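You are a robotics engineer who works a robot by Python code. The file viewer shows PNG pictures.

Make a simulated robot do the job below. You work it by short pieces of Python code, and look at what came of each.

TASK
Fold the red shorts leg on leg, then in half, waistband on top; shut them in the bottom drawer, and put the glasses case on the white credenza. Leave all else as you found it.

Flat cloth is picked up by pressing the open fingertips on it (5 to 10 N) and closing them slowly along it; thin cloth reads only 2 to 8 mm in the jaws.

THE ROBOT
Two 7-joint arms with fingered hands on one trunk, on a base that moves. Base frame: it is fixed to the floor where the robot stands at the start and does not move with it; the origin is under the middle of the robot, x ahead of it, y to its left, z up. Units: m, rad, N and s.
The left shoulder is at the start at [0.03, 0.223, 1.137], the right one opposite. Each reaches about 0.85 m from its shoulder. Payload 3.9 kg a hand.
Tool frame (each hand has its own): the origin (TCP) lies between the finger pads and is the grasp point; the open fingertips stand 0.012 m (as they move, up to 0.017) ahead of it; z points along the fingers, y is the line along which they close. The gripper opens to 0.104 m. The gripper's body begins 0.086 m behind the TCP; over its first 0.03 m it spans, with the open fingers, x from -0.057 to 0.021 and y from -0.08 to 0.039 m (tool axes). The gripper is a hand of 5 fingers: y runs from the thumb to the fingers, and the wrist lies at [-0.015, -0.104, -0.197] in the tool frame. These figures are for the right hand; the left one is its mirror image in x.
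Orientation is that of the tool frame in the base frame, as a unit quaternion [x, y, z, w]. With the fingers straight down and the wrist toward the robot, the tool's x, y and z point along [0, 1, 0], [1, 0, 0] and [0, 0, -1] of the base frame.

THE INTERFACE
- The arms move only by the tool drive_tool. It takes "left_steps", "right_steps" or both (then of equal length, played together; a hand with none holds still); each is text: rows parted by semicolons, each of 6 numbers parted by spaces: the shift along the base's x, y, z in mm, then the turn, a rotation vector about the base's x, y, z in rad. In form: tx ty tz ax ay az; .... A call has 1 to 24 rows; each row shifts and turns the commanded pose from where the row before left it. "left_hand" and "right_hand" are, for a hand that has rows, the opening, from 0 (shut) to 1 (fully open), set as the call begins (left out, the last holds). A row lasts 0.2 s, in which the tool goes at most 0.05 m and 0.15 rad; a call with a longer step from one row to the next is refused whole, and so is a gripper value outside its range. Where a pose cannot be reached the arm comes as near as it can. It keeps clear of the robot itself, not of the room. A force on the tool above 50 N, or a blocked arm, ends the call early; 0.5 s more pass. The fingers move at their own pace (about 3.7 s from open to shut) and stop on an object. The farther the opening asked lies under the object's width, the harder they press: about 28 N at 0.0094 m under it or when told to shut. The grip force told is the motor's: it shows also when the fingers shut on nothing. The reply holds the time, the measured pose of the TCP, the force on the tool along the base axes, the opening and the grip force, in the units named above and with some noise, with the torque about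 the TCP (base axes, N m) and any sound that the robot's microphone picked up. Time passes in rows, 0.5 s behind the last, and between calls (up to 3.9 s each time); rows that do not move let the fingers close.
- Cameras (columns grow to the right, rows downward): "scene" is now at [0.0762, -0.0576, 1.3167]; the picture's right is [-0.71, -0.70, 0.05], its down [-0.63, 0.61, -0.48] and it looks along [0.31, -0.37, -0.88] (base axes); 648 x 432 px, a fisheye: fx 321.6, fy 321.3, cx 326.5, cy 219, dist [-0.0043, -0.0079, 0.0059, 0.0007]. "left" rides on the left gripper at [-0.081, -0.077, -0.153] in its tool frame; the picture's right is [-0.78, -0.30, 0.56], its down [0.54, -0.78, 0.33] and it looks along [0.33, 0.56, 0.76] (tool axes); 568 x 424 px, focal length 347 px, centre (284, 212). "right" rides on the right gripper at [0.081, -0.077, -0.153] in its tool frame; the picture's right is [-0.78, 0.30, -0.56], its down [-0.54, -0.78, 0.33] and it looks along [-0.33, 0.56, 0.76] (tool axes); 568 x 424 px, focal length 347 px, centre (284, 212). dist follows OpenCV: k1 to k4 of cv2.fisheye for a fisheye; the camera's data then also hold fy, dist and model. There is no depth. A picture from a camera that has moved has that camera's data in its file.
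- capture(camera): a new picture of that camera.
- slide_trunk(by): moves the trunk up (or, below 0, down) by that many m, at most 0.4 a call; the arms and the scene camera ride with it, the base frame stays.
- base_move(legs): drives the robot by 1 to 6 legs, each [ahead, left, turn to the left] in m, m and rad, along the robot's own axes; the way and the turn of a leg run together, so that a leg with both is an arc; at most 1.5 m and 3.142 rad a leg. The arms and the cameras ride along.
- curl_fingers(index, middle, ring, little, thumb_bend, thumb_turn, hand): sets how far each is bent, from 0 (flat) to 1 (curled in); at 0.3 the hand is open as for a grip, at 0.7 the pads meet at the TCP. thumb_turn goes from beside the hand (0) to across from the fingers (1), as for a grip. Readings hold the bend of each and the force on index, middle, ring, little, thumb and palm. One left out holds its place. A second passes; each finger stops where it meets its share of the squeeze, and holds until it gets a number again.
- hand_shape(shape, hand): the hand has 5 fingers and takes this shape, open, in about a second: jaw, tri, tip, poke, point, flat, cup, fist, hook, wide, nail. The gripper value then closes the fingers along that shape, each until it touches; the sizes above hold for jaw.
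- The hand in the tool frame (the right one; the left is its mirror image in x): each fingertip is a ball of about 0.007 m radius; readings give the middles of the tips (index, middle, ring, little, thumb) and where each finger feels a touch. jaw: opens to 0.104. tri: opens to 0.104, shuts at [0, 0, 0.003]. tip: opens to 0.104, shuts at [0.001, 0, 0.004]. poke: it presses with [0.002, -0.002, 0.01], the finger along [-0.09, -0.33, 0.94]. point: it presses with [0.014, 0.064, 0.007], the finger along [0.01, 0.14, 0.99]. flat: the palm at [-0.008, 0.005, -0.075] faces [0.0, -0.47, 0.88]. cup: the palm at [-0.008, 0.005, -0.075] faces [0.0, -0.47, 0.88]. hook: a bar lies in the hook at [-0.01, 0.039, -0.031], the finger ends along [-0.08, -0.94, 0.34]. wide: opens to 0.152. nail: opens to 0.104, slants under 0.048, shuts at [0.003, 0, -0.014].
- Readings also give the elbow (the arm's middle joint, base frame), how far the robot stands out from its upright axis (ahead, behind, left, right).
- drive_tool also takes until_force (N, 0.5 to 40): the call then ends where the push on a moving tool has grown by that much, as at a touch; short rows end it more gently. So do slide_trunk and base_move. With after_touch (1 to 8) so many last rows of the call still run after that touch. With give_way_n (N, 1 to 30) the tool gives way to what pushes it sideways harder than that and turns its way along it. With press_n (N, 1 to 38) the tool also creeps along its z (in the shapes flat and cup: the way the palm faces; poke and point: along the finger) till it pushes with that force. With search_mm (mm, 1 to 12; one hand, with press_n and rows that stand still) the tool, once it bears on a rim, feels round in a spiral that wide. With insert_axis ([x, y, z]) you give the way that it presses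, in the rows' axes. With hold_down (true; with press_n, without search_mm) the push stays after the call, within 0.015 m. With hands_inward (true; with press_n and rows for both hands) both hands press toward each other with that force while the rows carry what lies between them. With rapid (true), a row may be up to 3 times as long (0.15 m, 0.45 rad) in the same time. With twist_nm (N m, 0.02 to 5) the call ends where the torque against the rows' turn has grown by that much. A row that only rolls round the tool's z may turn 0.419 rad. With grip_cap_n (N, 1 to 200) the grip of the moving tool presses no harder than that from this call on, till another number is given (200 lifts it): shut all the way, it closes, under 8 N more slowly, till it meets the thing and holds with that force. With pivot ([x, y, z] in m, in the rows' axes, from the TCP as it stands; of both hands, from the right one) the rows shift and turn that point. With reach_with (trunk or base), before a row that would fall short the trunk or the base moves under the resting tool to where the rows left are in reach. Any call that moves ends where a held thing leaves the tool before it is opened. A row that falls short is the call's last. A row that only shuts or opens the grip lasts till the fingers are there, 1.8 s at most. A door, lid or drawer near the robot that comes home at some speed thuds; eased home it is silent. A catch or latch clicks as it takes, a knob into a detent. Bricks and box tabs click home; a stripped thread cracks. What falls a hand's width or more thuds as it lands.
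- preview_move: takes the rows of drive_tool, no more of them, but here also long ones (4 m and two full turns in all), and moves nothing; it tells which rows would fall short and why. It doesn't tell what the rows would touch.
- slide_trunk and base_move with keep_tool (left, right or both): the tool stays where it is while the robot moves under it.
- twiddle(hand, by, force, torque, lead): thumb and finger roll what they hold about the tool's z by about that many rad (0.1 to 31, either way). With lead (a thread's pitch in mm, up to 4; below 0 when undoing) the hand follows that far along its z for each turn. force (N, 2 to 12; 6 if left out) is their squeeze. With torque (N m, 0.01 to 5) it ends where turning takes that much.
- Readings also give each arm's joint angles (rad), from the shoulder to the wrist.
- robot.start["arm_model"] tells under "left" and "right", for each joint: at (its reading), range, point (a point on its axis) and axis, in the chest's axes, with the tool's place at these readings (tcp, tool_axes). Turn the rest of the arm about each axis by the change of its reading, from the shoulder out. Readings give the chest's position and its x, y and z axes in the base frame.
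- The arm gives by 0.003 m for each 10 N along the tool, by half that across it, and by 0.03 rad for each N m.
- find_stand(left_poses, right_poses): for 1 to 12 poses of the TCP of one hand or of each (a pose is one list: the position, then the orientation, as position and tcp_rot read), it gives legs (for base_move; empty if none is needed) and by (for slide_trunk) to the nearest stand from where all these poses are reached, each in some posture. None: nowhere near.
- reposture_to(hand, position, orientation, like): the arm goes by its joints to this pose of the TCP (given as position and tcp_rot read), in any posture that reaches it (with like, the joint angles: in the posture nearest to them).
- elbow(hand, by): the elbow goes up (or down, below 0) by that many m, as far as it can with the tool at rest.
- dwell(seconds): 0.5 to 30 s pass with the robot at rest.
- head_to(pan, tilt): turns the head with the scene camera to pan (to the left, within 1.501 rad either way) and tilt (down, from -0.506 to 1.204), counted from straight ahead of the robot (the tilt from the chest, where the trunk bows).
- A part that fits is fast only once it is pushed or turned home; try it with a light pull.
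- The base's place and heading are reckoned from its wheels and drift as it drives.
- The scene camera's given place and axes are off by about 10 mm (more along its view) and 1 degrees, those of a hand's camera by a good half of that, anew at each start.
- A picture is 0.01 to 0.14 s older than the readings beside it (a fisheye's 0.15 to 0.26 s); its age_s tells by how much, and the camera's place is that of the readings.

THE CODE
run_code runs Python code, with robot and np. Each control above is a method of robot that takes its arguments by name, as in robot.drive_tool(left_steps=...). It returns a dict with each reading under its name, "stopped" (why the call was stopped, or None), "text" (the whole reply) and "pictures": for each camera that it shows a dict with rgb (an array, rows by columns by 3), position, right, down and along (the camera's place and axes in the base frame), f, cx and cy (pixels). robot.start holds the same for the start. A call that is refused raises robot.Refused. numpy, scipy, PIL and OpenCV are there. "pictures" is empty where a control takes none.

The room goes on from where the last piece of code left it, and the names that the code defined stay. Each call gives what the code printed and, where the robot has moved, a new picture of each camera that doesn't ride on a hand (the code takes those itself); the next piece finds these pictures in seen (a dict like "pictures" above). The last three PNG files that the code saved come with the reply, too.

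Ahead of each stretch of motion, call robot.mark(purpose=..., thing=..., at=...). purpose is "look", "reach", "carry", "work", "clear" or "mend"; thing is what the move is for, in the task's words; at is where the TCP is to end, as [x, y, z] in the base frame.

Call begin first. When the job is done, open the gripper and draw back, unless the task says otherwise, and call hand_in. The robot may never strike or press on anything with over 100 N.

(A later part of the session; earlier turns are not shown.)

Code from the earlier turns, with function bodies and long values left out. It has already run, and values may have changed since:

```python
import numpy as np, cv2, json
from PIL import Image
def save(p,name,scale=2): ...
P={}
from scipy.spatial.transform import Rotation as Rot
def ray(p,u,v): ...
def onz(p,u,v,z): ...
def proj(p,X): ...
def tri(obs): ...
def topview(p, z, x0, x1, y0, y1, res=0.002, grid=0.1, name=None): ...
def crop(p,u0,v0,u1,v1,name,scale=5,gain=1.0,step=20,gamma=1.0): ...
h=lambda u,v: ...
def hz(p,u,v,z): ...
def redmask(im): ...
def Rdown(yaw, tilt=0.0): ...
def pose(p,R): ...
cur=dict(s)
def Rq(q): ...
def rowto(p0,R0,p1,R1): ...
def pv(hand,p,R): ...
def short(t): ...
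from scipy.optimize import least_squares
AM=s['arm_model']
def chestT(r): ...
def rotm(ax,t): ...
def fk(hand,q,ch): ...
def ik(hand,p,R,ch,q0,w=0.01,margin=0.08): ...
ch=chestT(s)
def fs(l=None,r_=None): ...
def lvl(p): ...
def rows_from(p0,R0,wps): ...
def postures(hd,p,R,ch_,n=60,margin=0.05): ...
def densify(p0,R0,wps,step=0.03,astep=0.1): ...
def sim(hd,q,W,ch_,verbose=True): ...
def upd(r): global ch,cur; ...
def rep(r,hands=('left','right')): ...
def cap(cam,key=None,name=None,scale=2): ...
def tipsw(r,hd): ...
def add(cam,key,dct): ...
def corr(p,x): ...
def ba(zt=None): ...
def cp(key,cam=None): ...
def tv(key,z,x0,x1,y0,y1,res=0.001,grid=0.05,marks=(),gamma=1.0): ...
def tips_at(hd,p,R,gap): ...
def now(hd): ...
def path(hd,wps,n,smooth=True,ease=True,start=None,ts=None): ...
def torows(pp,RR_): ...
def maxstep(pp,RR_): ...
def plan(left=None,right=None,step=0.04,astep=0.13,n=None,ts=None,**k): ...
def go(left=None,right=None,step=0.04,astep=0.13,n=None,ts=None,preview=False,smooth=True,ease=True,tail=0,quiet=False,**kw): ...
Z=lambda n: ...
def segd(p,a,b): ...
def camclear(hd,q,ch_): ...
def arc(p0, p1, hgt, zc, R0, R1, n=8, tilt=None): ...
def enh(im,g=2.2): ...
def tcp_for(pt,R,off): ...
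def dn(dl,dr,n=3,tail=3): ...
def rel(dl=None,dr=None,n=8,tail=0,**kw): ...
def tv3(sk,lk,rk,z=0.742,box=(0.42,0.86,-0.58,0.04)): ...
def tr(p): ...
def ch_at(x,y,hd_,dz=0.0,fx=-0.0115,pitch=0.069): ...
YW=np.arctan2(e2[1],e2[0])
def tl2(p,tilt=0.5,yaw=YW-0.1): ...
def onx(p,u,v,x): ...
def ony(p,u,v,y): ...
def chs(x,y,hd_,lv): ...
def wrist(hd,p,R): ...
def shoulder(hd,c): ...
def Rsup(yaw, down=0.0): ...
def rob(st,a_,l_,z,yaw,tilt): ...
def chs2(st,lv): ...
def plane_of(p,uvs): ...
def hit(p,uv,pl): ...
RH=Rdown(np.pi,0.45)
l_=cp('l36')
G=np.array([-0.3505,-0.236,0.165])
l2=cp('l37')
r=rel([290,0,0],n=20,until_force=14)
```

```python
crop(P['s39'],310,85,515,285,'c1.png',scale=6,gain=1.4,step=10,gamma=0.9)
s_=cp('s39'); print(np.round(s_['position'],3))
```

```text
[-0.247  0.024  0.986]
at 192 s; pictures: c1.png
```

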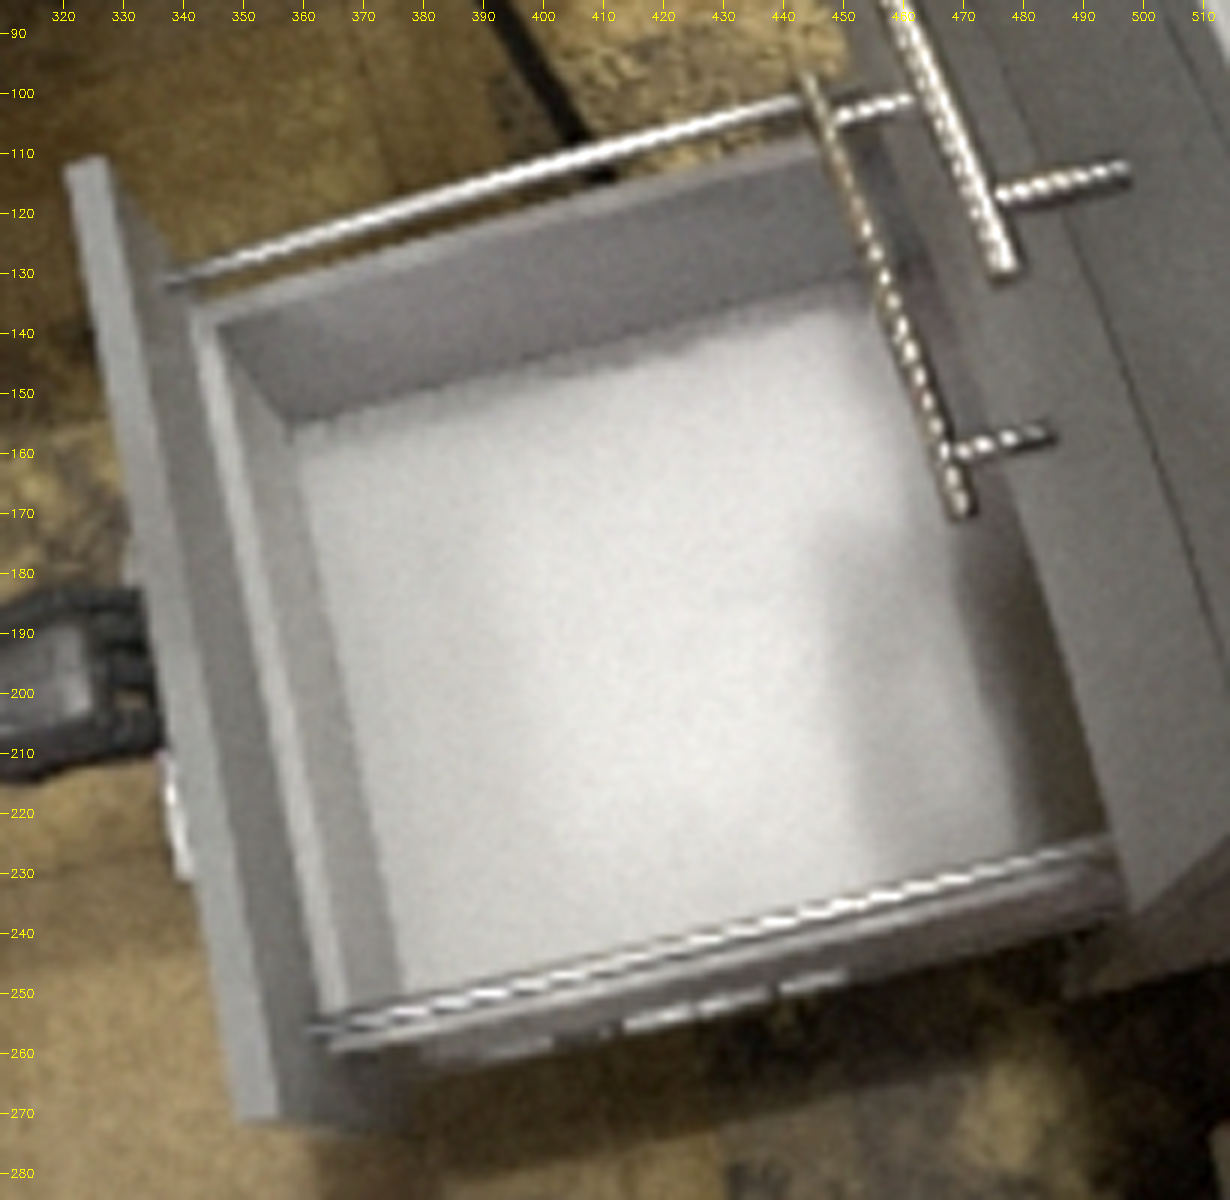

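```python
def c6(x,y): return (310+x/6-0.5,85+y/6-0.5)
for nm,(x,y) in dict(ft_far_out=(65,170),ft_far_in=(103,158),ft_near_out=(238,1120),ft_near_in=(277,1117)).items(): print(nm,onz(s_,*c6(x,y),0.299).round(3))
for xx in (-0.070,-0.075):
    print(xx)
    for nm,(x,y),dx in [('rail_far',(165,286),0),('rail_near',(308,1033),0),('wall_far_out',(190,312),0),('wall_near_out',(332,1052),0),('wall_far_in',(215,327),-0.012),('floor_far',(291,425),-0.012)]:
        print('  ',nm,onx(s_,*c6(x,y),xx+dx).round(3))
for z in(0.05,0.07,0.09): print(z,[onz(s_,*c6(x,y),z).round(3) for x,y in[(291,425),(405,990),(860,272)]])
for z in(0.18,0.2,0.22): print(z,[onz(s_,*c6(x,y),z).round(3) for x,y in[(215,327),(800,160),(190,312),(332,1052),(1100,872)]])
for z in(0.24,0.26,0.28): print(z,[onz(s_,*c6(x,y),z).round(3) for x,y in[(165,286),(790,103),(308,1033),(1080,853)]])
```

```text
ft_far_out [-0.056 -0.466  0.299]
ft_far_in [-0.074 -0.465  0.299]
ft_near_out [-0.054 -0.048  0.299]
ft_near_in [-0.069 -0.046  0.299]
-0.07
   rail_far [-0.07  -0.443  0.214]
   rail_near [-0.07  -0.085  0.228]
   wall_far_out [-0.07  -0.45   0.172]
   wall_near_out [-0.07 -0.08  0.19]
   wall_far_in [-0.082 -0.433  0.179]
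   floor_far [-0.082 -0.442  0.032]
-0.075
   rail_far [-0.075 -0.43   0.236]
   rail_near [-0.075 -0.082  0.249]
   wall_far_out [-0.075 -0.436  0.195]
   wall_near_out [-0.075 -0.077  0.213]
   wall_far_in [-0.087 -0.419  0.203]
   floor_far [-0.087 -0.428  0.061]
0.05 [array([-0.085, -0.433,  0.05 ]), array([-0.081, -0.12 ,  0.05 ]), array([-0.405, -0.429,  0.05 ])]
0.07 [array([-0.089, -0.424,  0.07 ]), array([-0.085, -0.117,  0.07 ]), array([-0.401, -0.419,  0.07 ])]
0.09 [array([-0.092, -0.414,  0.09 ]), array([-0.088, -0.114,  0.09 ]), array([-0.398, -0.41 ,  0.09 ])]
0.18 [array([-0.082, -0.433,  0.18 ]), array([-0.375, -0.431,  0.18 ]), array([-0.072, -0.445,  0.18 ]), array([-0.068, -0.081,  0.18 ]), array([-0.404, -0.077,  0.18 ])]
0.2 [array([-0.086, -0.421,  0.2  ]), array([-0.372, -0.419,  0.2  ]), array([-0.076, -0.433,  0.2  ]), array([-0.072, -0.078,  0.2  ]), array([-0.4  , -0.075,  0.2  ])]
0.22 [array([-0.09, -0.41,  0.22]), array([-0.369, -0.408,  0.22 ]), array([-0.08 , -0.422,  0.22 ]), array([-0.077, -0.076,  0.22 ]), array([-0.396, -0.072,  0.22 ])]
0.24 [array([-0.076, -0.427,  0.24 ]), array([-0.371, -0.426,  0.24 ]), array([-0.073, -0.083,  0.24 ]), array([-0.387, -0.079,  0.24 ])]
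0.26 [array([-0.081, -0.415,  0.26 ]), array([-0.367, -0.414,  0.26 ]), array([-0.077, -0.08 ,  0.26 ]), array([-0.383, -0.076,  0.26 ])]
0.28 [array([-0.085, -0.403,  0.28 ]), array([-0.364, -0.402,  0.28 ]), array([-0.082, -0.077,  0.28 ]), array([-0.379, -0.073,  0.28 ])]
at 192 s; pictures: none, as the robot has not moved
```

```python
print(list(P.keys()))
ks=[k for k in P if k[0]=='s' and k[1:].isdigit() and 4<=int(k[1:])<=27]
ims=[]
for k in ks:
    a=np.asarray(P[k]['rgb']).copy(); a=cv2.resize(a,(486,324)); cv2.putText(a,k,(5,25),0,0.8,(0,255,0),2); ims.append(a)
while len(ims)%12: ims.append(np.zeros_like(ims[0]))
for j in range(len(ims)//12):
    Image.fromarray(np.vstack([np.hstack(ims[j*12+i*3:j*12+i*3+3]) for i in range(4)])).save(f'm{j}.png')
```

```text
['scene0', 'left0', 'right0', 'a', 'b', 'c', 'd', 'e', 'r1', 's1', 'l2', 'r2', 'l3', 'r3', 'l4', 'r4', 'l5', 'r5', 's5', 'l6', 'r6', 's6', 'l7', 'r7', 's7', 'l8', 'r8', 's8', 'l9', 'r9', 'l10', 'r10', 'l11', 'r11', 's11', 'l12', 'r12', 's12', 'l13', 'r13', 's13', 'l14', 'r14', 's14', 'r15', 's15', 'l15', 'r16', 's16', 's17', 'r17', 's18', 's19', 'r19', 'l19', 'l20', 's20', 'l21', 'l22', 's22', 'l23', 's23', 'l24', 's24', 'l25', 's25', 'l26', 's26', 'l27', 's27', 'l28', 's28', 's29', 'r29', 's30', 's31', 'l31', 'l32', 's32', 'chair_before', 'l33', 'l34', 's33', 's35', 'l35', 's36', 'l36', 'l37', 'l38', 's39', 'l39']
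at 192 s; pictures: m0.png, m1.png
```

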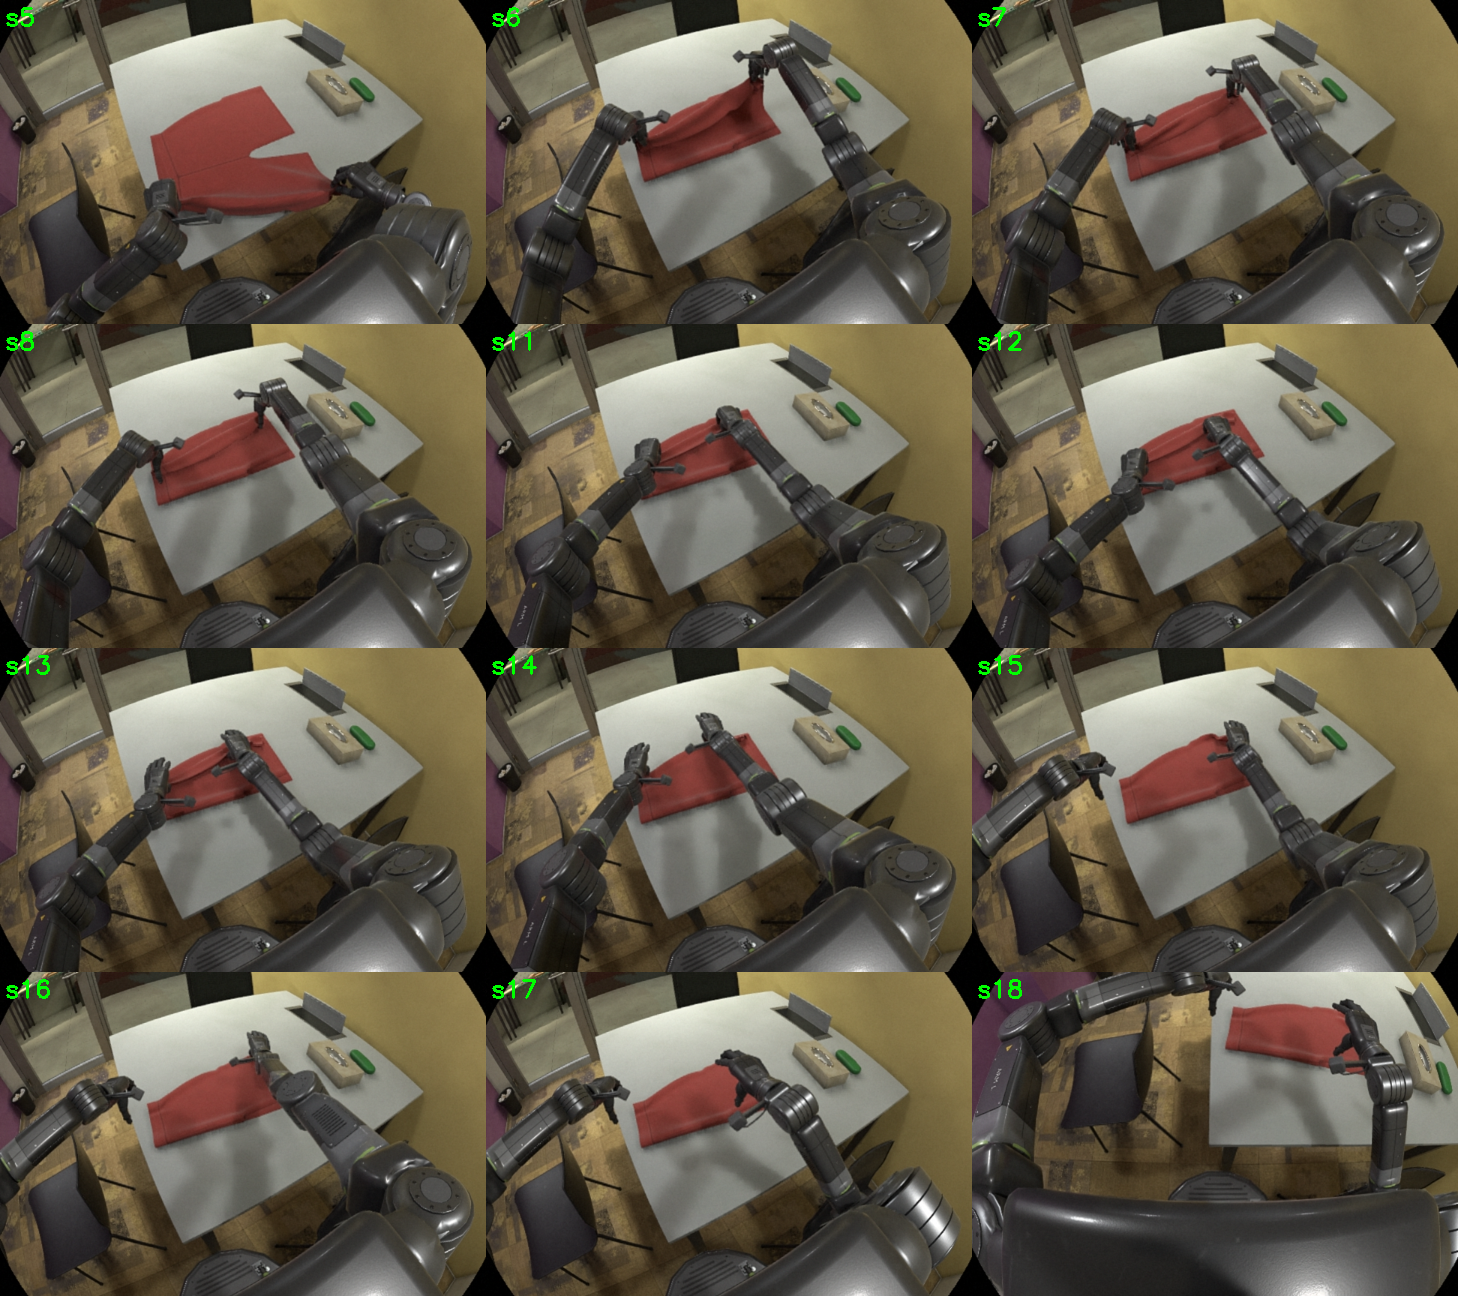

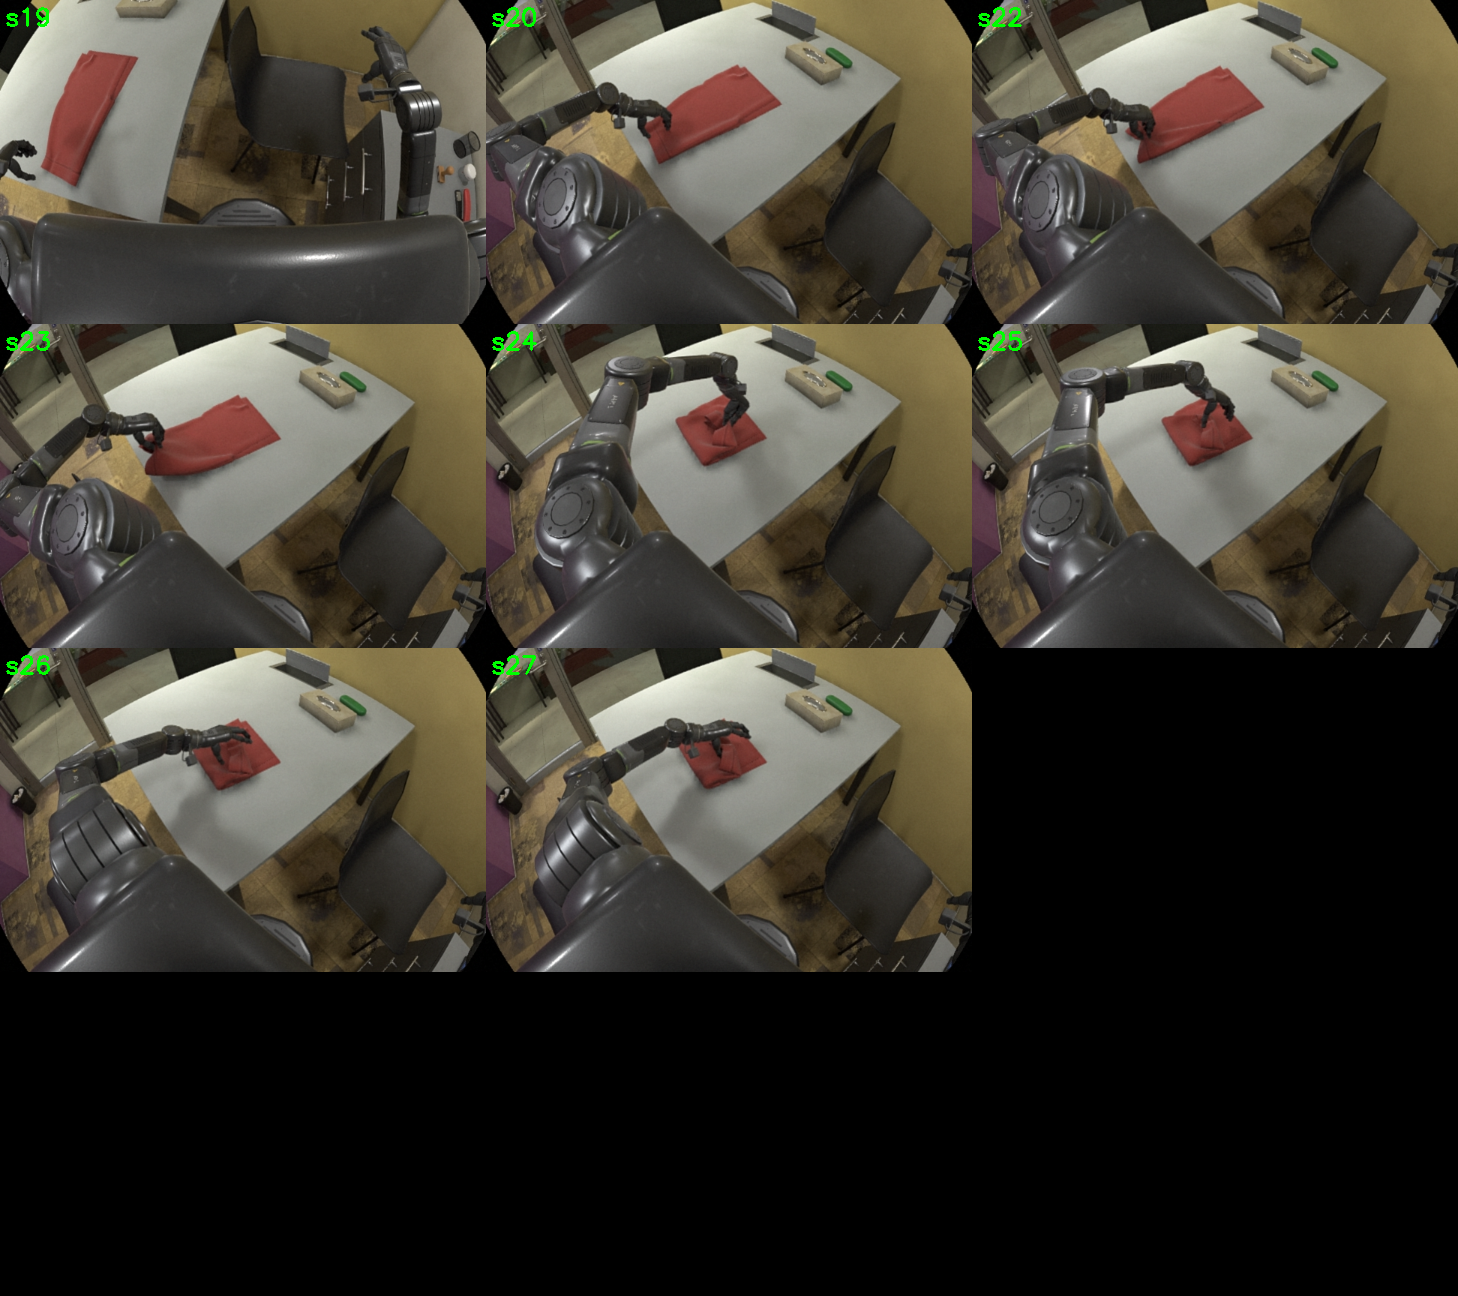

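```python
RH2=Rdown(np.pi,0.37)
W=[((0.028,-0.2435,0.1595),RH2)]
go(W,preview=True,step=0.008)
robot.mark(purpose='work',thing='bottom drawer',at=[0.028,-0.2435,0.16])
r=go(W,step=0.008,until_force=8)
cap('scene','s40','s40.png')
```

```text
8 rows: ['every row is in reach']
t 195.0 stopped None {'left_touch': [[-0.007, 0.0077, -0.0117], None, [0.0288, 0.0056, -0.0081], [0.0422, 0.0083, -0.0117], [-0.0008, -0.0021, -0.0055]], "left joints allow a turn about the tool's z of": [3.491, -5.411], 'stops so far': '2, the hardest at 69 N'}
left p [0.0285, -0.2406, 0.1601] q [-0.693, 0.697, 0.129, -0.131] F [-3.2, -1.5, 0.2] gap 0.0 grip 27.8 ff [6.5, 0.0, 3.0, 2.4, 26.1, 0.0]
     j [0.218, 0.639, -0.206, 0.49, -0.503, 1.22, 0.524] elbow [0.137, -0.118, 0.571]
base [-0.0655, 0.2546, -2.43] chest [-0.154, 0.179, 0.8489] trunk [-0.003, 0.389] out [0.37, 0.47, 0.62, 0.37]
at 195 s; pictures: scene, s40.png
```

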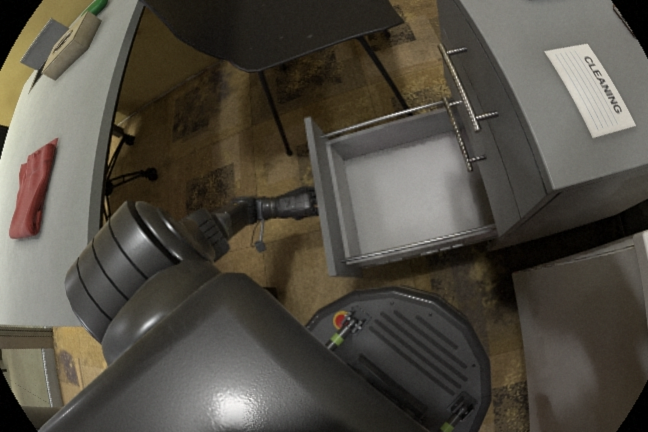

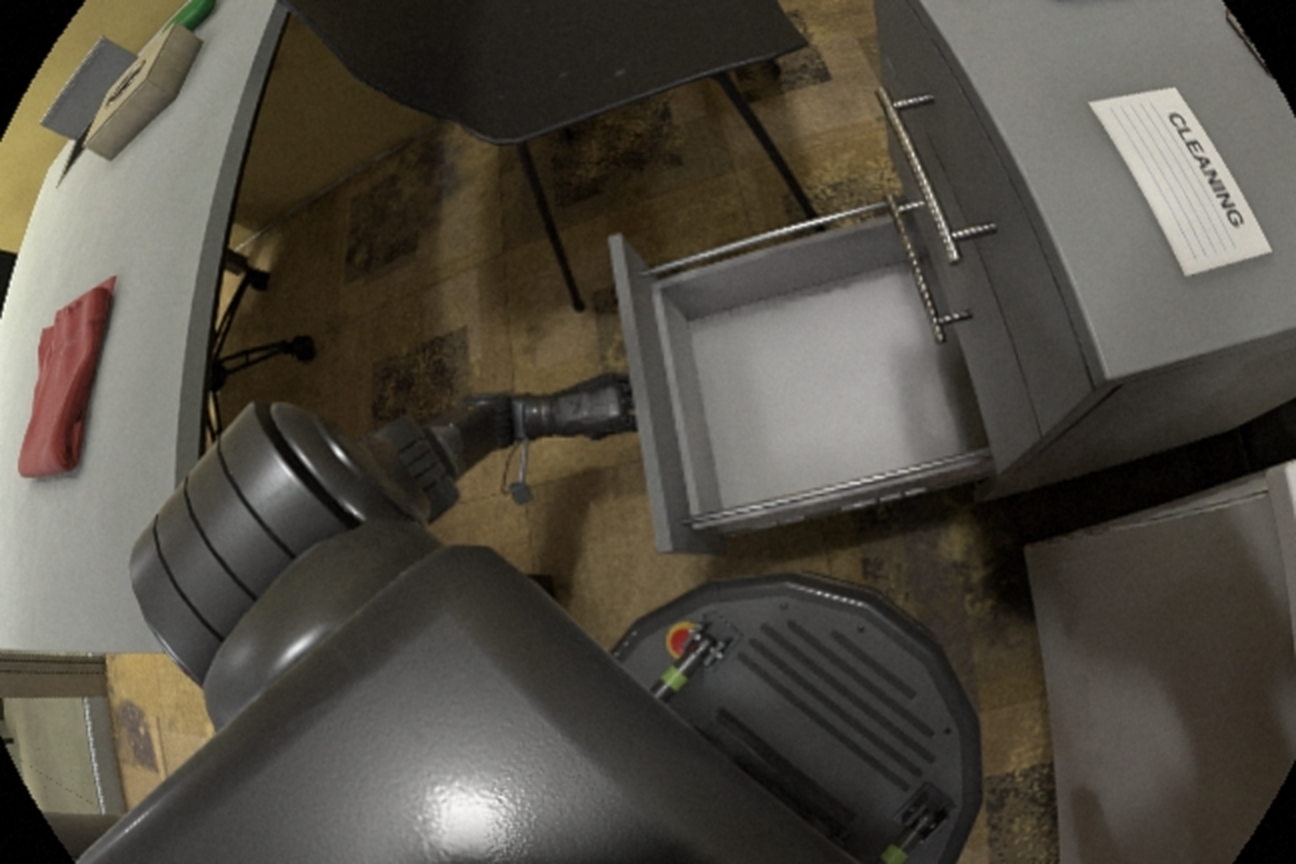

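```python
C_=(-0.0655,0.2546,-2.43); D_=(-0.04,0.255,-2.12)
q=np.array(cur['left_joint angles'])
W1=[((0.04,-0.241,0.21),RH2),((0.06,-0.27,0.36),Rdown(-2.8,0.45)),((0.02,-0.35,0.56),Rdown(-2.3,0.55))]
q,wo,_=sim('left',q,W1,ch); print(wo)
p_,R_=np.array(W1[-1][0]),W1[-1][1]
for lv in(-0.2,-0.15,-0.1,-0.05):
    c_=chs2(C_,lv); q,e,ea,pts=ik('left',p_+[0,0,lv+0.25],R_,c_,q); print(lv,q.round(2),round(e,3),pts[3].round(2),pts[0].round(2))
c_=chs2(D_,-0.05)
P_,Rt,pts=fk('left',q,c_); print('after base',P_.round(3),pts[3].round(2))
FE=np.array([0.637,-0.205,0.755])
W2=[((0.16,-0.33,0.87),Rdown(-1.9,0.45)),((0.45,-0.24,0.88),Rdown(YW,0.3)),(FE+[0,0,0.06],Rdown(YW,0.25)),(FE,Rdown(YW,0.25)),((0.6,-0.3,0.9),Rdown(YW,0.1)),((0.52,-0.33,1.05),Rdown(YW,0)),((0.2,-0.33,1.05),Rdown(-1.6,0)),((-0.1,-0.33,0.95),Rdown(-1.57,0)),((-0.2,-0.35,0.65),Rdown(-1.57,0))]
q,wo,_=sim('left',q,W2,c_); print(wo)
p_,R_=np.array(W2[-1][0]),W2[-1][1]
for lv in(-0.1,-0.15,-0.2,-0.25):
    c_=chs2(D_,lv); q,e,ea,pts=ik('left',p_+[0,0,lv+0.05],R_,c_,q); print(lv,q.round(2),round(e,3),pts[3].round(2),pts[0].round(2))
W3=[((-0.205,-0.37,0.33),Rdown(-1.57,0)),((-0.205,-0.28,0.2),Rdown(-1.57,0)),((-0.205,-0.2,0.13),Rdown(-1.57,-0.2)),((-0.205,-0.155,0.09),Rdown(-1.57,-0.35))]
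q,wo,_=sim('left',q,W3,c_); print(wo)
```

```text
[ 0.04  -0.241  0.21 ] [-0.08  0.75 -0.1   0.91 -0.43  1.06  0.62] 0.0 0.0 elbow [ 0.2  -0.1   0.62]
    [ 0.06 -0.27  0.36] [-0.71  0.74  0.42  1.55 -0.16  0.78  0.76] 0.0 0.0 elbow [ 0.28 -0.04  0.73]
    [ 0.02 -0.35  0.56] [-1.02  0.56  0.98  2.21  0.09  0.15  1.03] 0.0 0.0 elbow [0.29 0.02 0.81]
7.2729364415220575e-06
-0.2 [-0.75  0.66  0.76  2.09  0.04  0.06  0.96] 0.0 [0.32 0.01 0.85] [-0.05  0.06  0.94]
-0.15 [-0.87  0.74  0.71  2.06  0.05 -0.03  0.97] 0.0 [ 0.34 -0.    0.89] [-0.02  0.09  0.99]
-0.1 [-0.97  0.83  0.63  2.02  0.06 -0.1   0.97] 0.0 [ 0.35 -0.01  0.93] [0.01 0.11 1.05]
-0.05 [-0.99  0.84  0.64  2.02  0.07 -0.11  0.97] 0.0 [ 0.36 -0.01  0.98] [0.01 0.12 1.09]
after base [ 0.226 -0.295  0.76 ] [0.44 0.13 0.98]
    [ 0.16 -0.33  0.87] [-1.09  1.15  0.96  2.26  0.41 -0.65  1.03] 0.0 0.0 elbow [0.45 0.04 1.03]
    [ 0.45 -0.24  0.88] [-1.12  0.61  1.43  1.86  1.62 -0.82 -0.38] 0.0 0.0 elbow [0.43 0.21 1.  ]
    [ 0.637 -0.205  0.815] [-0.95  0.8   1.48  0.97  1.89 -1.14 -1.14] 0.0 0.0 elbow [0.44 0.14 0.98]
    [ 0.637 -0.205  0.755] [-0.81  0.8   1.37  0.85  1.88 -1.11 -1.28] 0.0 0.0 elbow [0.43 0.12 0.95]
    [ 0.6 -0.3  0.9] [-1.12  1.09  1.57  0.96  1.75 -1.18 -0.79] 0.0 0.0 elbow [0.46 0.06 1.04]
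    [ 0.52 -0.33  1.05] [-1.12  1.32  2.02  1.1   1.35 -1.63 -0.43] 0.0 0.0 elbow [ 0.44 -0.    1.08]
    [ 0.2  -0.33  1.05] [-1.12  1.51  1.77  1.98  1.29 -1.65  0.76] 0.0 0.0 elbow [ 0.42 -0.06  1.09]
    [-0.1  -0.33  0.95] [-1.12  2.31  1.28  1.87  1.15 -1.49  1.6 ] 0.0 0.0 elbow [ 0.22 -0.2   1.17]
    [-0.2  -0.35  0.65] [-1.12  2.54  0.5   1.77  0.77 -0.58  2.24] 0.131 0.285 elbow [ 0.15 -0.21  1.17]
0.15920246102195346
-0.1 [-1.07  2.49  0.48  1.82  0.74 -0.56  2.24] 0.146 [ 0.17 -0.21  1.13] [0.08 0.14 1.05]
-0.15 [-1.07  2.49  0.69  1.76  0.71 -0.74  2.19] 0.083 [ 0.14 -0.25  1.02] [0.06 0.11 0.99]
-0.2 [-1.07  2.49  0.93  1.76  0.64 -1.    2.14] 0.038 [ 0.11 -0.28  0.91] [0.04 0.08 0.94]
-0.25 [-0.89  2.49  1.37  1.88  0.58 -1.51  1.96] 0.0 [ 0.1  -0.31  0.74] [0.01 0.04 0.83]
    [-0.205 -0.37   0.33 ] [-1.12  2.54  1.38  1.58  0.38 -1.22  1.96] 0.011 0.051 elbow [ 0.1  -0.28  0.68]
    [-0.205 -0.28   0.2  ] [-1.12  2.54  1.02  1.57  0.23 -0.91  2.34] 0.069 0.247 elbow [ 0.1  -0.28  0.67]
    [-0.205 -0.2    0.13 ] [-1.12  2.54  0.91  1.58  0.31 -0.69  2.42] 0.117 0.297 elbow [ 0.1  -0.28  0.67]
    [-0.205 -0.155  0.09 ] [-1.12  2.54  0.85  1.58  0.38 -0.57  2.43] 0.152 0.292 elbow [ 0.1  -0.28  0.67]
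0.18148612429073713
at 195 s; pictures: none, as the robot has not moved
```

```python
BOX=dict(table=((0.24,-1.17,0.695),(1.4,0.015,0.73)),tleg=((0.30,-0.07,0),(0.335,-0.02,0.7)),cab=((-0.95,-0.463,0.0),(-0.389,-0.041,0.657)),
 h1=((-0.39,-0.338,0.56),(-0.345,-0.167,0.58)),h2=((-0.39,-0.338,0.39),(-0.345,-0.167,0.41)),
 dfront=((-0.024,-0.466,0.04),(-0.006,-0.046,0.30)),dinner=((-0.037,-0.44,0.04),(-0.024,-0.075,0.2)),dnear=((-0.39,-0.089,0.04),(-0.024,-0.075,0.245)),dfar=((-0.39,-0.44,0.04),(-0.024,-0.423,0.245)),
 seat=((-0.31,-0.97,0.42),(0.14,-0.53,0.48)),back=((0.08,-0.97,0.45),(0.20,-0.54,0.81)),cred=((-0.9,0.03,0),(-0.45,1.7,0.72)))
def dbox(X,b):
    lo,hi=np.array(b[0]),np.array(b[1]); return np.linalg.norm(np.maximum(0,np.maximum(lo-X,X-hi)),axis=-1)
def bodypts(hd,q,c_,gap=0.03):
    P_,Rt,pts=fk(hd,q,c_); sg=1 if hd=='left' else -1
    L=[]
    for t in np.linspace(0,1,7): L.append(('upper',pts[1]+(pts[3]-pts[1])*t,0.06))
    for t in np.linspace(0,1,8): L.append(('fore',pts[3]+(pts[5]-pts[3])*t,0.055-0.015*t))
    for o,rr in[((0.015,-0.104,-0.197),0.04),((0.015,-0.07,-0.14),0.032),((0.015,-0.035,-0.1),0.035),((0.035,0.015,-0.07),0.023),((0.0,0.015,-0.07),0.023),((0,-0.05,-0.065),0.025),((0,gap/2+0.022,-0.03),0.01),((0.04,gap/2+0.022,-0.035),0.01),((0,-gap/2-0.022,-0.025),0.012),((0,gap/2+0.007,0.003),0.007),((0,-gap/2-0.007,0.003),0.007)]:
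        L.append(('hand',P_+Rt@np.array([sg*o[0],o[1],o[2]]),rr))
    L.append(('cam',P_+Rt@np.array([-sg*0.081,-0.077,-0.153]),0.022))
    return L
def clear(hd,q,c_,gap=0.03,skip=()):
    L=bodypts(hd,q,c_,gap); X=np.array([l[1] for l in L]); rr=np.array([l[2] for l in L]); out={}
    for k,b in BOX.items():
        if k in skip: continue
        d=dbox(X,b)-rr; i=int(np.argmin(d)); out[k]=(round(float(d[i]),3),L[i][0])
    return out
def simc(hd,q,W,c_,gap=0.03,skip=(),thr=0.06):
    p0,R0,_=fk(hd,q,c_); worst={}; we=0
    for p,R,last in densify(p0,R0,W):
        q,e,ea,pts=ik(hd,p,R,c_,q,margin=0.03); we=max(we,e+0.1*ea)
        for k,v in clear(hd,q,c_,gap,skip).items():
            if k not in worst or v[0]<worst[k][0]: worst[k]=v
        if last: print('   ',p.round(3),q.round(2),'err',round(we,3),'elb',pts[3].round(2),{k:v for k,v in worst.items() if v[0]<thr}); worst={}; we=0
    return q
q0=np.array(cur['left_joint angles'])
print(fk('left',q0,ch)[2].round(3))
W1=[((0.04,-0.243,0.205),RH2),((0.06,-0.34,0.25),Rdown(-2.3,0.35)),((0.05,-0.42,0.335),Rdown(-1.7,0.4)),((-0.06,-0.43,0.40),Rdown(-1.7,0.4))]
q=simc('left',q0,W1,ch)
p_,R_=np.array(W1[-1][0]),W1[-1][1]
for lv in(-0.2,-0.15,-0.1,-0.05,0):
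    c_=chs2(C_,lv); q,e,ea,pts=ik('left',p_+[0,0,lv+0.25],R_,c_,q); print(lv,q.round(2),round(e,3),pts[3].round(2),{k:v for k,v in clear('left',q,c_).items() if v[0]<0.08})
```

```text
[[-0.079  0.038  0.829]
 [-0.033 -0.015  0.829]
 [ 0.023 -0.044  0.753]
 [ 0.139 -0.119  0.569]
 [ 0.171 -0.16   0.485]
 [ 0.199 -0.257  0.306]
 [ 0.152 -0.257  0.277]]
    [ 0.04  -0.243  0.205] [-0.04  0.74 -0.12  0.87 -0.43  1.07  0.61] err 0.0 elb [ 0.2  -0.11  0.61] {'table': (0.032, 'upper'), 'tleg': (0.05, 'upper'), 'dfront': (0.007, 'hand'), 'dinner': (0.03, 'hand')}
    [ 0.06 -0.34  0.25] [-0.29  0.58  0.27  1.31 -0.12  0.4   0.79] err 0.0 elb [ 0.23 -0.03  0.63] {'table': (0.004, 'upper'), 'tleg': (0.013, 'upper'), 'dfront': (0.015, 'hand'), 'dinner': (0.04, 'hand')}
    [ 0.05  -0.42   0.335] [-0.16  0.32  0.57  1.72 -0.12 -0.31  0.82] err 0.0 elb [0.18 0.02 0.58] {'table': (0.006, 'upper'), 'tleg': (0.014, 'upper'), 'dfront': (0.04, 'hand')}
    [-0.06 -0.43  0.4 ] [ 0.01  0.31  0.45  1.99 -0.18 -0.71  0.77] err 0.0 elb [ 0.14 -0.01  0.55] {'dfront': (0.045, 'hand')}
-0.2 [ 0.21  0.26  0.39  1.73 -0.3  -0.59  0.78] 0.0 [0.12 0.   0.63] {'table': (0.072, 'upper'), 'seat': (0.066, 'hand')}
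-0.15 [ 0.11  0.25  0.37  1.63 -0.32 -0.6   0.75] 0.0 [0.12 0.   0.68] {'table': (0.06, 'upper'), 'seat': (0.076, 'hand')}
-0.1 [ 0.01  0.24  0.35  1.52 -0.36 -0.59  0.72] 0.0 [0.12 0.01 0.73] {'table': (0.062, 'upper')}
-0.05 [-0.    0.24  0.35  1.52 -0.35 -0.6   0.71] 0.0 [0.12 0.01 0.77] {'table': (0.069, 'upper')}
0 [-0.01  0.24  0.35  1.53 -0.34 -0.61  0.71] 0.0 [0.12 0.   0.82] {}
at 195 s; pictures: none, as the robot has not moved
```

```python
def jclear(hd,qa,qb,c_,gap=0.03,skip=(),n=15):
    worst={}
    for t in np.linspace(0,1,n)[1:]:
        for k,v in clear(hd,qa+(qb-qa)*t,c_,gap,skip).items():
            if k not in worst or v[0]<worst[k][0]: worst[k]=v
    return worst
qs=simc('left',q0,[((0.036,-0.243,0.195),RH2)],ch,gap=0.02)
res=[]
for tp,yw,tl in [((0.03,-0.42,0.40),-1.7,0.4),((-0.02,-0.42,0.44),-1.7,0.5),((0.0,-0.40,0.45),-1.5,0.5),((0.05,-0.42,0.42),-1.4,0.6),((0.03,-0.40,0.5),-1.6,0.6)]:
    for j3 in(0.0,0.3,0.6):
        qb,e,ea,pts=ik('left',np.array(tp),Rdown(yw,tl),ch,np.array([0.15,0.15,j3,1.9,-0.3,-0.6,0.7]))
        w=jclear('left',qs,qb,ch)
        print(tp,yw,tl,qb.round(2),pts[3].round(2),{k:v for k,v in w.items() if v[0]<0.06})
```

```text
[ 0.036 -0.243  0.195] [ 0.01  0.72 -0.14  0.81 -0.45  1.09  0.6 ] err 0.0 elb [ 0.19 -0.11  0.6 ] {'table': (0.045, 'upper'), 'tleg': (0.059, 'upper'), 'dfront': (0.01, 'hand'), 'dinner': (0.032, 'hand')}
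(0.03, -0.42, 0.4) -1.7 0.4 [-0.24  0.37  0.6   1.96 -0.03 -0.52  0.81] [0.2  0.02 0.6 ] {'table': (0.038, 'upper'), 'tleg': (0.043, 'upper'), 'dfront': (-0.023, 'hand'), 'dinner': (-0.0, 'hand'), 'dfar': (0.032, 'hand')}
(0.03, -0.42, 0.4) -1.7 0.4 [-0.22  0.35  0.61  1.96 -0.01 -0.52  0.77] [0.19 0.02 0.6 ] {'table': (0.043, 'upper'), 'tleg': (0.046, 'upper'), 'dfront': (-0.023, 'hand'), 'dinner': (0.0, 'hand'), 'dfar': (0.032, 'hand')}
(0.03, -0.42, 0.4) -1.7 0.4 [-0.21  0.33  0.62  1.96  0.02 -0.52  0.72] [0.19 0.02 0.59] {'table': (0.045, 'upper'), 'tleg': (0.049, 'upper'), 'dfront': (-0.023, 'hand'), 'dinner': (0.001, 'hand'), 'dfar': (0.031, 'hand')}
(-0.02, -0.42, 0.44) -1.7 0.5 [-0.14  0.27  0.57  2.09 -0.17 -0.61  0.79] [0.17 0.03 0.57] {'table': (0.047, 'upper'), 'tleg': (0.056, 'upper'), 'dfront': (-0.025, 'hand'), 'dinner': (-0.004, 'hand'), 'dfar': (0.044, 'hand')}
(-0.02, -0.42, 0.44) -1.7 0.5 [-0.12  0.25  0.58  2.09 -0.14 -0.6   0.74] [0.16 0.03 0.57] {'table': (0.047, 'upper'), 'tleg': (0.057, 'upper'), 'dfront': (-0.025, 'hand'), 'dinner': (-0.006, 'hand'), 'dfar': (0.044, 'hand')}
(-0.02, -0.42, 0.44) -1.7 0.5 [-0.11  0.23  0.6   2.09 -0.11 -0.6   0.69] [0.15 0.03 0.56] {'table': (0.048, 'upper'), 'tleg': (0.058, 'upper'), 'dfront': (-0.025, 'hand'), 'dinner': (-0.007, 'hand'), 'dfar': (0.044, 'hand')}
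(0.0, -0.4, 0.45) -1.5 0.5 [-0.08  0.11  0.6   2.19 -0.32 -0.75  0.81] [0.13 0.06 0.55] {'table': (0.049, 'upper'), 'tleg': (0.059, 'upper'), 'dfront': (-0.032, 'hand'), 'dinner': (-0.007, 'hand'), 'dfar': (0.047, 'hand')}
(0.0, -0.4, 0.45) -1.5 0.5 [-0.06  0.08  0.62  2.19 -0.3  -0.74  0.75] [0.12 0.07 0.55] {'table': (0.05, 'upper'), 'tleg': (0.059, 'upper'), 'dfront': (-0.035, 'hand'), 'dinner': (-0.005, 'hand'), 'dfar': (0.048, 'hand')}
(0.0, -0.4, 0.45) -1.5 0.5 [-0.03  0.04  0.64  2.19 -0.27 -0.73  0.69] [0.1  0.07 0.54] {'table': (0.051, 'upper'), 'dfront': (-0.035, 'hand'), 'dinner': (-0.005, 'hand'), 'dfar': (0.048, 'hand')}
(0.05, -0.42, 0.42) -1.4 0.6 [-0.    0.    0.72  2.   -0.49 -0.51  0.89] [0.09 0.07 0.54] {'table': (0.051, 'upper'), 'dfront': (-0.032, 'hand'), 'dinner': (-0.007, 'hand'), 'dfar': (0.037, 'hand')}
(0.05, -0.42, 0.42) -1.4 0.6 [ 0.02 -0.02  0.75  2.   -0.45 -0.5   0.82] [0.08 0.08 0.53] {'table': (0.052, 'upper'), 'dfront': (-0.032, 'hand'), 'dinner': (-0.006, 'hand'), 'dfar': (0.038, 'hand')}
(0.05, -0.42, 0.42) -1.4 0.6 [ 0.05 -0.05  0.77  2.   -0.41 -0.48  0.75] [0.07 0.08 0.53] {'table': (0.052, 'upper'), 'dfront': (-0.034, 'hand'), 'dinner': (-0.005, 'hand'), 'dfar': (0.04, 'hand')}
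(0.03, -0.4, 0.5) -1.6 0.6 [-0.25  0.16  0.72  2.26 -0.17 -0.6   0.81] [0.17 0.07 0.59] {'table': (0.047, 'upper'), 'tleg': (0.053, 'upper'), 'dfront': (-0.025, 'hand'), 'dinner': (-0.001, 'hand')}
(0.03, -0.4, 0.5) -1.6 0.6 [-0.23  0.15  0.73  2.26 -0.15 -0.59  0.76] [0.17 0.08 0.59] {'table': (0.047, 'upper'), 'tleg': (0.054, 'upper'), 'dfront': (-0.025, 'hand'), 'dinner': (-0.001, 'hand'), 'dfar': (0.059, 'hand')}
(0.03, -0.4, 0.5) -1.6 0.6 [-0.22  0.13  0.75  2.26 -0.12 -0.59  0.72] [0.16 0.08 0.58] {'table': (0.047, 'upper'), 'tleg': (0.055, 'upper'), 'dfront': (-0.025, 'hand'), 'dinner': (-0.0, 'hand'), 'dfar': (0.059, 'hand')}
at 195 s; pictures: none, as the robot has not moved
```

```python
def ik_j3(hd,p,R,c_,qi,j3):
    rg=np.array(AM[hd]['range']); lo=rg[:,0]+0.05; hi=rg[:,1]-0.05
    qi=np.clip(qi,lo+1e-3,hi-1e-3)
    def f(q):
        P_,Rt,_=fk(hd,q,c_); return np.r_[(P_-p)*10,Rot.from_matrix(Rt@R.T).as_rotvec()*2,0.3*(q[2]-j3),0.002*(q-qi)]
    r=least_squares(f,qi,bounds=(lo,hi),max_nfev=60); P_,Rt,pts=fk(hd,r.x,c_)
    return r.x,np.linalg.norm(P_-p)+0.1*np.linalg.norm(Rot.from_matrix(Rt@R.T).as_rotvec()),pts
res=[]
for tp in [(0.10,-0.40,0.40),(0.08,-0.42,0.48),(0.12,-0.42,0.33),(0.05,-0.43,0.55),(0.12,-0.36,0.36)]:
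  for yw,tl in[(-1.7,0.5),(-1.3,0.5),(-2.1,0.5),(-1.6,0.9)]:
    for j3 in(0.3,0.6,0.9,1.2):
        qb,e,pts=ik_j3('left',np.array(tp),Rdown(yw,tl),ch,np.array([0.0,0.1,j3,1.8,-0.3,-0.3,0.7]),j3)
        if e>0.002: continue
        w=jclear('left',qs,qb,ch,n=10)
        res.append((min(w['dfront'][0]+0.025,w['table'][0],w['tleg'][0],w['seat'][0],w['back'][0]),tp,yw,tl,qb.round(2),pts[3].round(2),{k:v for k,v in w.items() if v[0]<0.06}))
res.sort(key=lambda t:-t[0])
for x in res[:12]: print(x)
```

```text
(0.043, (0.12, -0.42, 0.33), -1.6, 0.9, array([-0.19,  0.42,  0.3 ,  1.31, -1.97, -0.8 ,  2.84]), array([ 0.19, -0.  ,  0.59]), {'table': (0.044, 'upper'), 'tleg': (0.046, 'upper'), 'dfront': (0.018, 'hand'), 'dinner': (0.036, 'hand')})
(0.017, (0.12, -0.42, 0.33), -1.7, 0.5, array([-0.26,  0.36,  0.6 ,  1.56, -1.33, -0.1 ,  2.12]), array([0.2 , 0.02, 0.6 ]), {'table': (0.033, 'upper'), 'tleg': (0.04, 'upper'), 'dfront': (-0.008, 'hand'), 'dinner': (0.016, 'hand')})
(0.015000000000000001, (0.12, -0.42, 0.33), -1.7, 0.5, array([-0.04,  0.13,  0.9 ,  1.56,  1.38, -0.25, -0.92]), array([0.13, 0.05, 0.55]), {'table': (0.052, 'upper'), 'dfront': (-0.01, 'hand'), 'dinner': (0.012, 'hand'), 'dfar': (0.021, 'hand')})
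(0.015000000000000001, (0.12, -0.42, 0.33), -2.1, 0.5, array([-0.1 ,  0.32,  0.9 ,  1.32, -1.09,  0.63,  1.54]), array([0.17, 0.01, 0.57]), {'table': (0.048, 'upper'), 'tleg': (0.057, 'upper'), 'dfront': (-0.01, 'hand'), 'dinner': (0.01, 'hand'), 'dfar': (0.054, 'hand')})
(0.015000000000000001, (0.12, -0.36, 0.36), -1.7, 0.5, array([-0.45,  0.27,  0.6 ,  1.78, -1.26, -0.16,  2.07]), array([0.22, 0.07, 0.64]), {'table': (0.016, 'upper'), 'tleg': (0.031, 'upper'), 'dfront': (-0.01, 'hand'), 'dinner': (0.013, 'hand')})
(0.015000000000000001, (0.12, -0.36, 0.36), -2.1, 0.5, array([-0.28,  0.2 ,  0.9 ,  1.57, -1.05,  0.58,  1.57]), array([0.19, 0.07, 0.6 ]), {'table': (0.046, 'upper'), 'tleg': (0.046, 'fore'), 'dfront': (-0.01, 'hand'), 'dinner': (0.008, 'hand')})
(0.015000000000000001, (0.12, -0.36, 0.36), -1.6, 0.9, array([-0.38,  0.35,  0.3 ,  1.55,  1.23,  0.85, -0.39]), array([0.22, 0.05, 0.63]), {'table': (0.016, 'upper'), 'tleg': (0.031, 'upper'), 'dfront': (-0.01, 'hand'), 'dinner': (0.018, 'hand')})
(0.014000000000000002, (0.1, -0.4, 0.4), -2.1, 0.5, array([-0.29,  0.29,  0.9 ,  1.67, -1.24,  0.5 ,  1.86]), array([0.2 , 0.04, 0.61]), {'table': (0.034, 'upper'), 'tleg': (0.042, 'upper'), 'dfront': (-0.011, 'hand'), 'dinner': (0.009, 'hand')})
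(0.013000000000000001, (0.12, -0.42, 0.33), -1.6, 0.9, array([-0.08,  0.21,  0.6 ,  1.31,  0.66,  0.59, -0.05]), array([0.15, 0.04, 0.56]), {'table': (0.05, 'upper'), 'tleg': (0.058, 'upper'), 'dfront': (-0.012, 'hand'), 'dinner': (0.01, 'hand'), 'dfar': (0.048, 'hand')})
(0.011, (0.12, -0.42, 0.33), -1.3, 0.5, array([-0.28,  0.55,  0.3 ,  1.67, -0.78, -0.8 ,  1.93]), array([ 0.22, -0.03,  0.62]), {'table': (0.011, 'upper'), 'tleg': (0.018, 'upper'), 'dfront': (-0.001, 'hand'), 'dinner': (0.019, 'hand')})
(0.009000000000000001, (0.12, -0.36, 0.36), -1.6, 0.9, array([-0.25,  0.08,  0.6 ,  1.55,  0.72,  0.58, -0.12]), array([0.16, 0.1 , 0.59]), {'table': (0.049, 'upper'), 'tleg': (0.055, 'upper'), 'dfront': (-0.016, 'hand'), 'dinner': (0.009, 'hand')})
(0.008, (0.12, -0.36, 0.36), -1.7, 0.5, array([-0.2 , -0.  ,  0.9 ,  1.78,  1.32, -0.24, -0.81]), array([0.13, 0.11, 0.58]), {'table': (0.051, 'upper'), 'tleg': (0.057, 'upper'), 'dfront': (-0.017, 'hand'), 'dinner': (0.01, 'hand'), 'dfar': (0.028, 'hand')})
at 195 s; pictures: none, as the robot has not moved
```

```python
for j3 in(0.4,0.7,1.0):
    qt,e,pts=ik_j3('left',np.array([0.036,-0.243,0.195]),RH2,ch,qs,j3); print(j3,qt.round(2),pts[3].round(3))
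    W1=[((0.055,-0.29,0.27),Rdown(-2.7,0.4)),((0.035,-0.37,0.345),Rdown(-2.2,0.45)),((-0.06,-0.42,0.41),Rdown(-1.85,0.45))]
    q=simc('left',qt,W1,ch)
p_,R_=np.array(W1[-1][0]),W1[-1][1]
for lv in(-0.2,-0.15,-0.1,-0.05,0):
    c_=chs2(C_,lv); q,e,ea,pts=ik('left',p_+[0,0,lv+0.25],R_,c_,q); print(lv,q.round(2),round(e,3),pts[3].round(2),{k:v for k,v in clear('left',q,c_).items() if v[0]<0.08})
```

```text
0.4 [ 0.04  0.5   0.4   0.81 -1.07  1.26  0.79] [ 0.161 -0.063  0.569]
    [ 0.055 -0.29   0.27 ] [-0.22  0.39  0.62  1.26 -0.95  0.95  1.14] err 0.0 elb [0.2  0.01 0.6 ] {'table': (0.039, 'upper'), 'tleg': (0.045, 'upper'), 'dfront': (0.012, 'hand'), 'dinner': (0.038, 'hand')}
    [ 0.035 -0.37   0.345] [-0.33  0.38  0.6   1.67 -0.99  0.3   1.6 ] err 0.0 elb [0.22 0.03 0.62] {'table': (0.017, 'upper'), 'tleg': (0.036, 'upper'), 'dfront': (0.03, 'hand')}
    [-0.06 -0.42  0.41] [-0.29  0.8   0.23  2.01 -0.5  -0.7   1.57] err 0.0 elb [ 0.24 -0.1   0.66] {'table': (-0.032, 'upper'), 'tleg': (-0.009, 'upper'), 'dfront': (0.049, 'hand')}
0.7 [ 0.12  0.38  0.7   0.81 -1.41  1.4   0.84] [ 0.133 -0.048  0.548]
    [ 0.055 -0.29   0.27 ] [-0.05  0.22  0.9   1.26 -1.33  1.17  1.26] err 0.0 elb [0.15 0.03 0.56] {'dfront': (0.012, 'hand'), 'dinner': (0.038, 'hand')}
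    [ 0.035 -0.37   0.345] [-0.05  0.09  0.94  1.67 -1.58  0.72  1.85] err 0.0 elb [0.12 0.06 0.55] {'dfront': (0.03, 'hand')}
    [-0.06 -0.42  0.41] [ 0.37 -0.19  0.98  2.01 -2.59  0.77  2.55] err 0.0 elb [-0.03  0.05  0.51] {'dfront': (0.049, 'hand')}
1.0 [ 0.23  0.29  1.    0.81 -1.75  1.55  0.84] [ 0.099 -0.046  0.53 ]
    [ 0.055 -0.29   0.27 ] [ 0.15  0.11  1.21  1.26 -1.66  1.42  1.28] err 0.0 elb [0.09 0.02 0.53] {'dfront': (0.012, 'hand'), 'dinner': (0.038, 'hand')}
    [ 0.035 -0.37   0.345] [ 0.27 -0.07  1.29  1.67 -1.86  1.1   1.78] err 0.0 elb [0.02 0.04 0.51] {'dfront': (0.03, 'hand')}
    [-0.06 -0.42  0.41] [ 0.61 -0.31  1.23  2.01 -2.54  0.92  2.23] err 0.0 elb [-0.11  0.03  0.51] {'dfront': (0.049, 'hand')}
-0.2 [ 0.68 -0.28  1.18  1.76 -2.52  0.73  2.13] 0.0 [-0.09  0.04  0.62] {'seat': (0.076, 'hand')}
-0.15 [ 0.58 -0.28  1.21  1.67 -2.58  0.7   2.08] 0.0 [-0.09  0.04  0.68] {}
-0.1 [ 0.47 -0.27  1.25  1.57 -2.64  0.66  2.02] 0.0 [-0.08  0.03  0.75] {}
-0.05 [ 0.47 -0.27  1.26  1.58 -2.65  0.67  2.02] 0.0 [-0.08  0.03  0.8 ] {}
0 [ 0.46 -0.27  1.26  1.58 -2.67  0.68  2.02] 0.0 [-0.08  0.03  0.84] {}
at 195 s; pictures: none, as the robot has not moved
```

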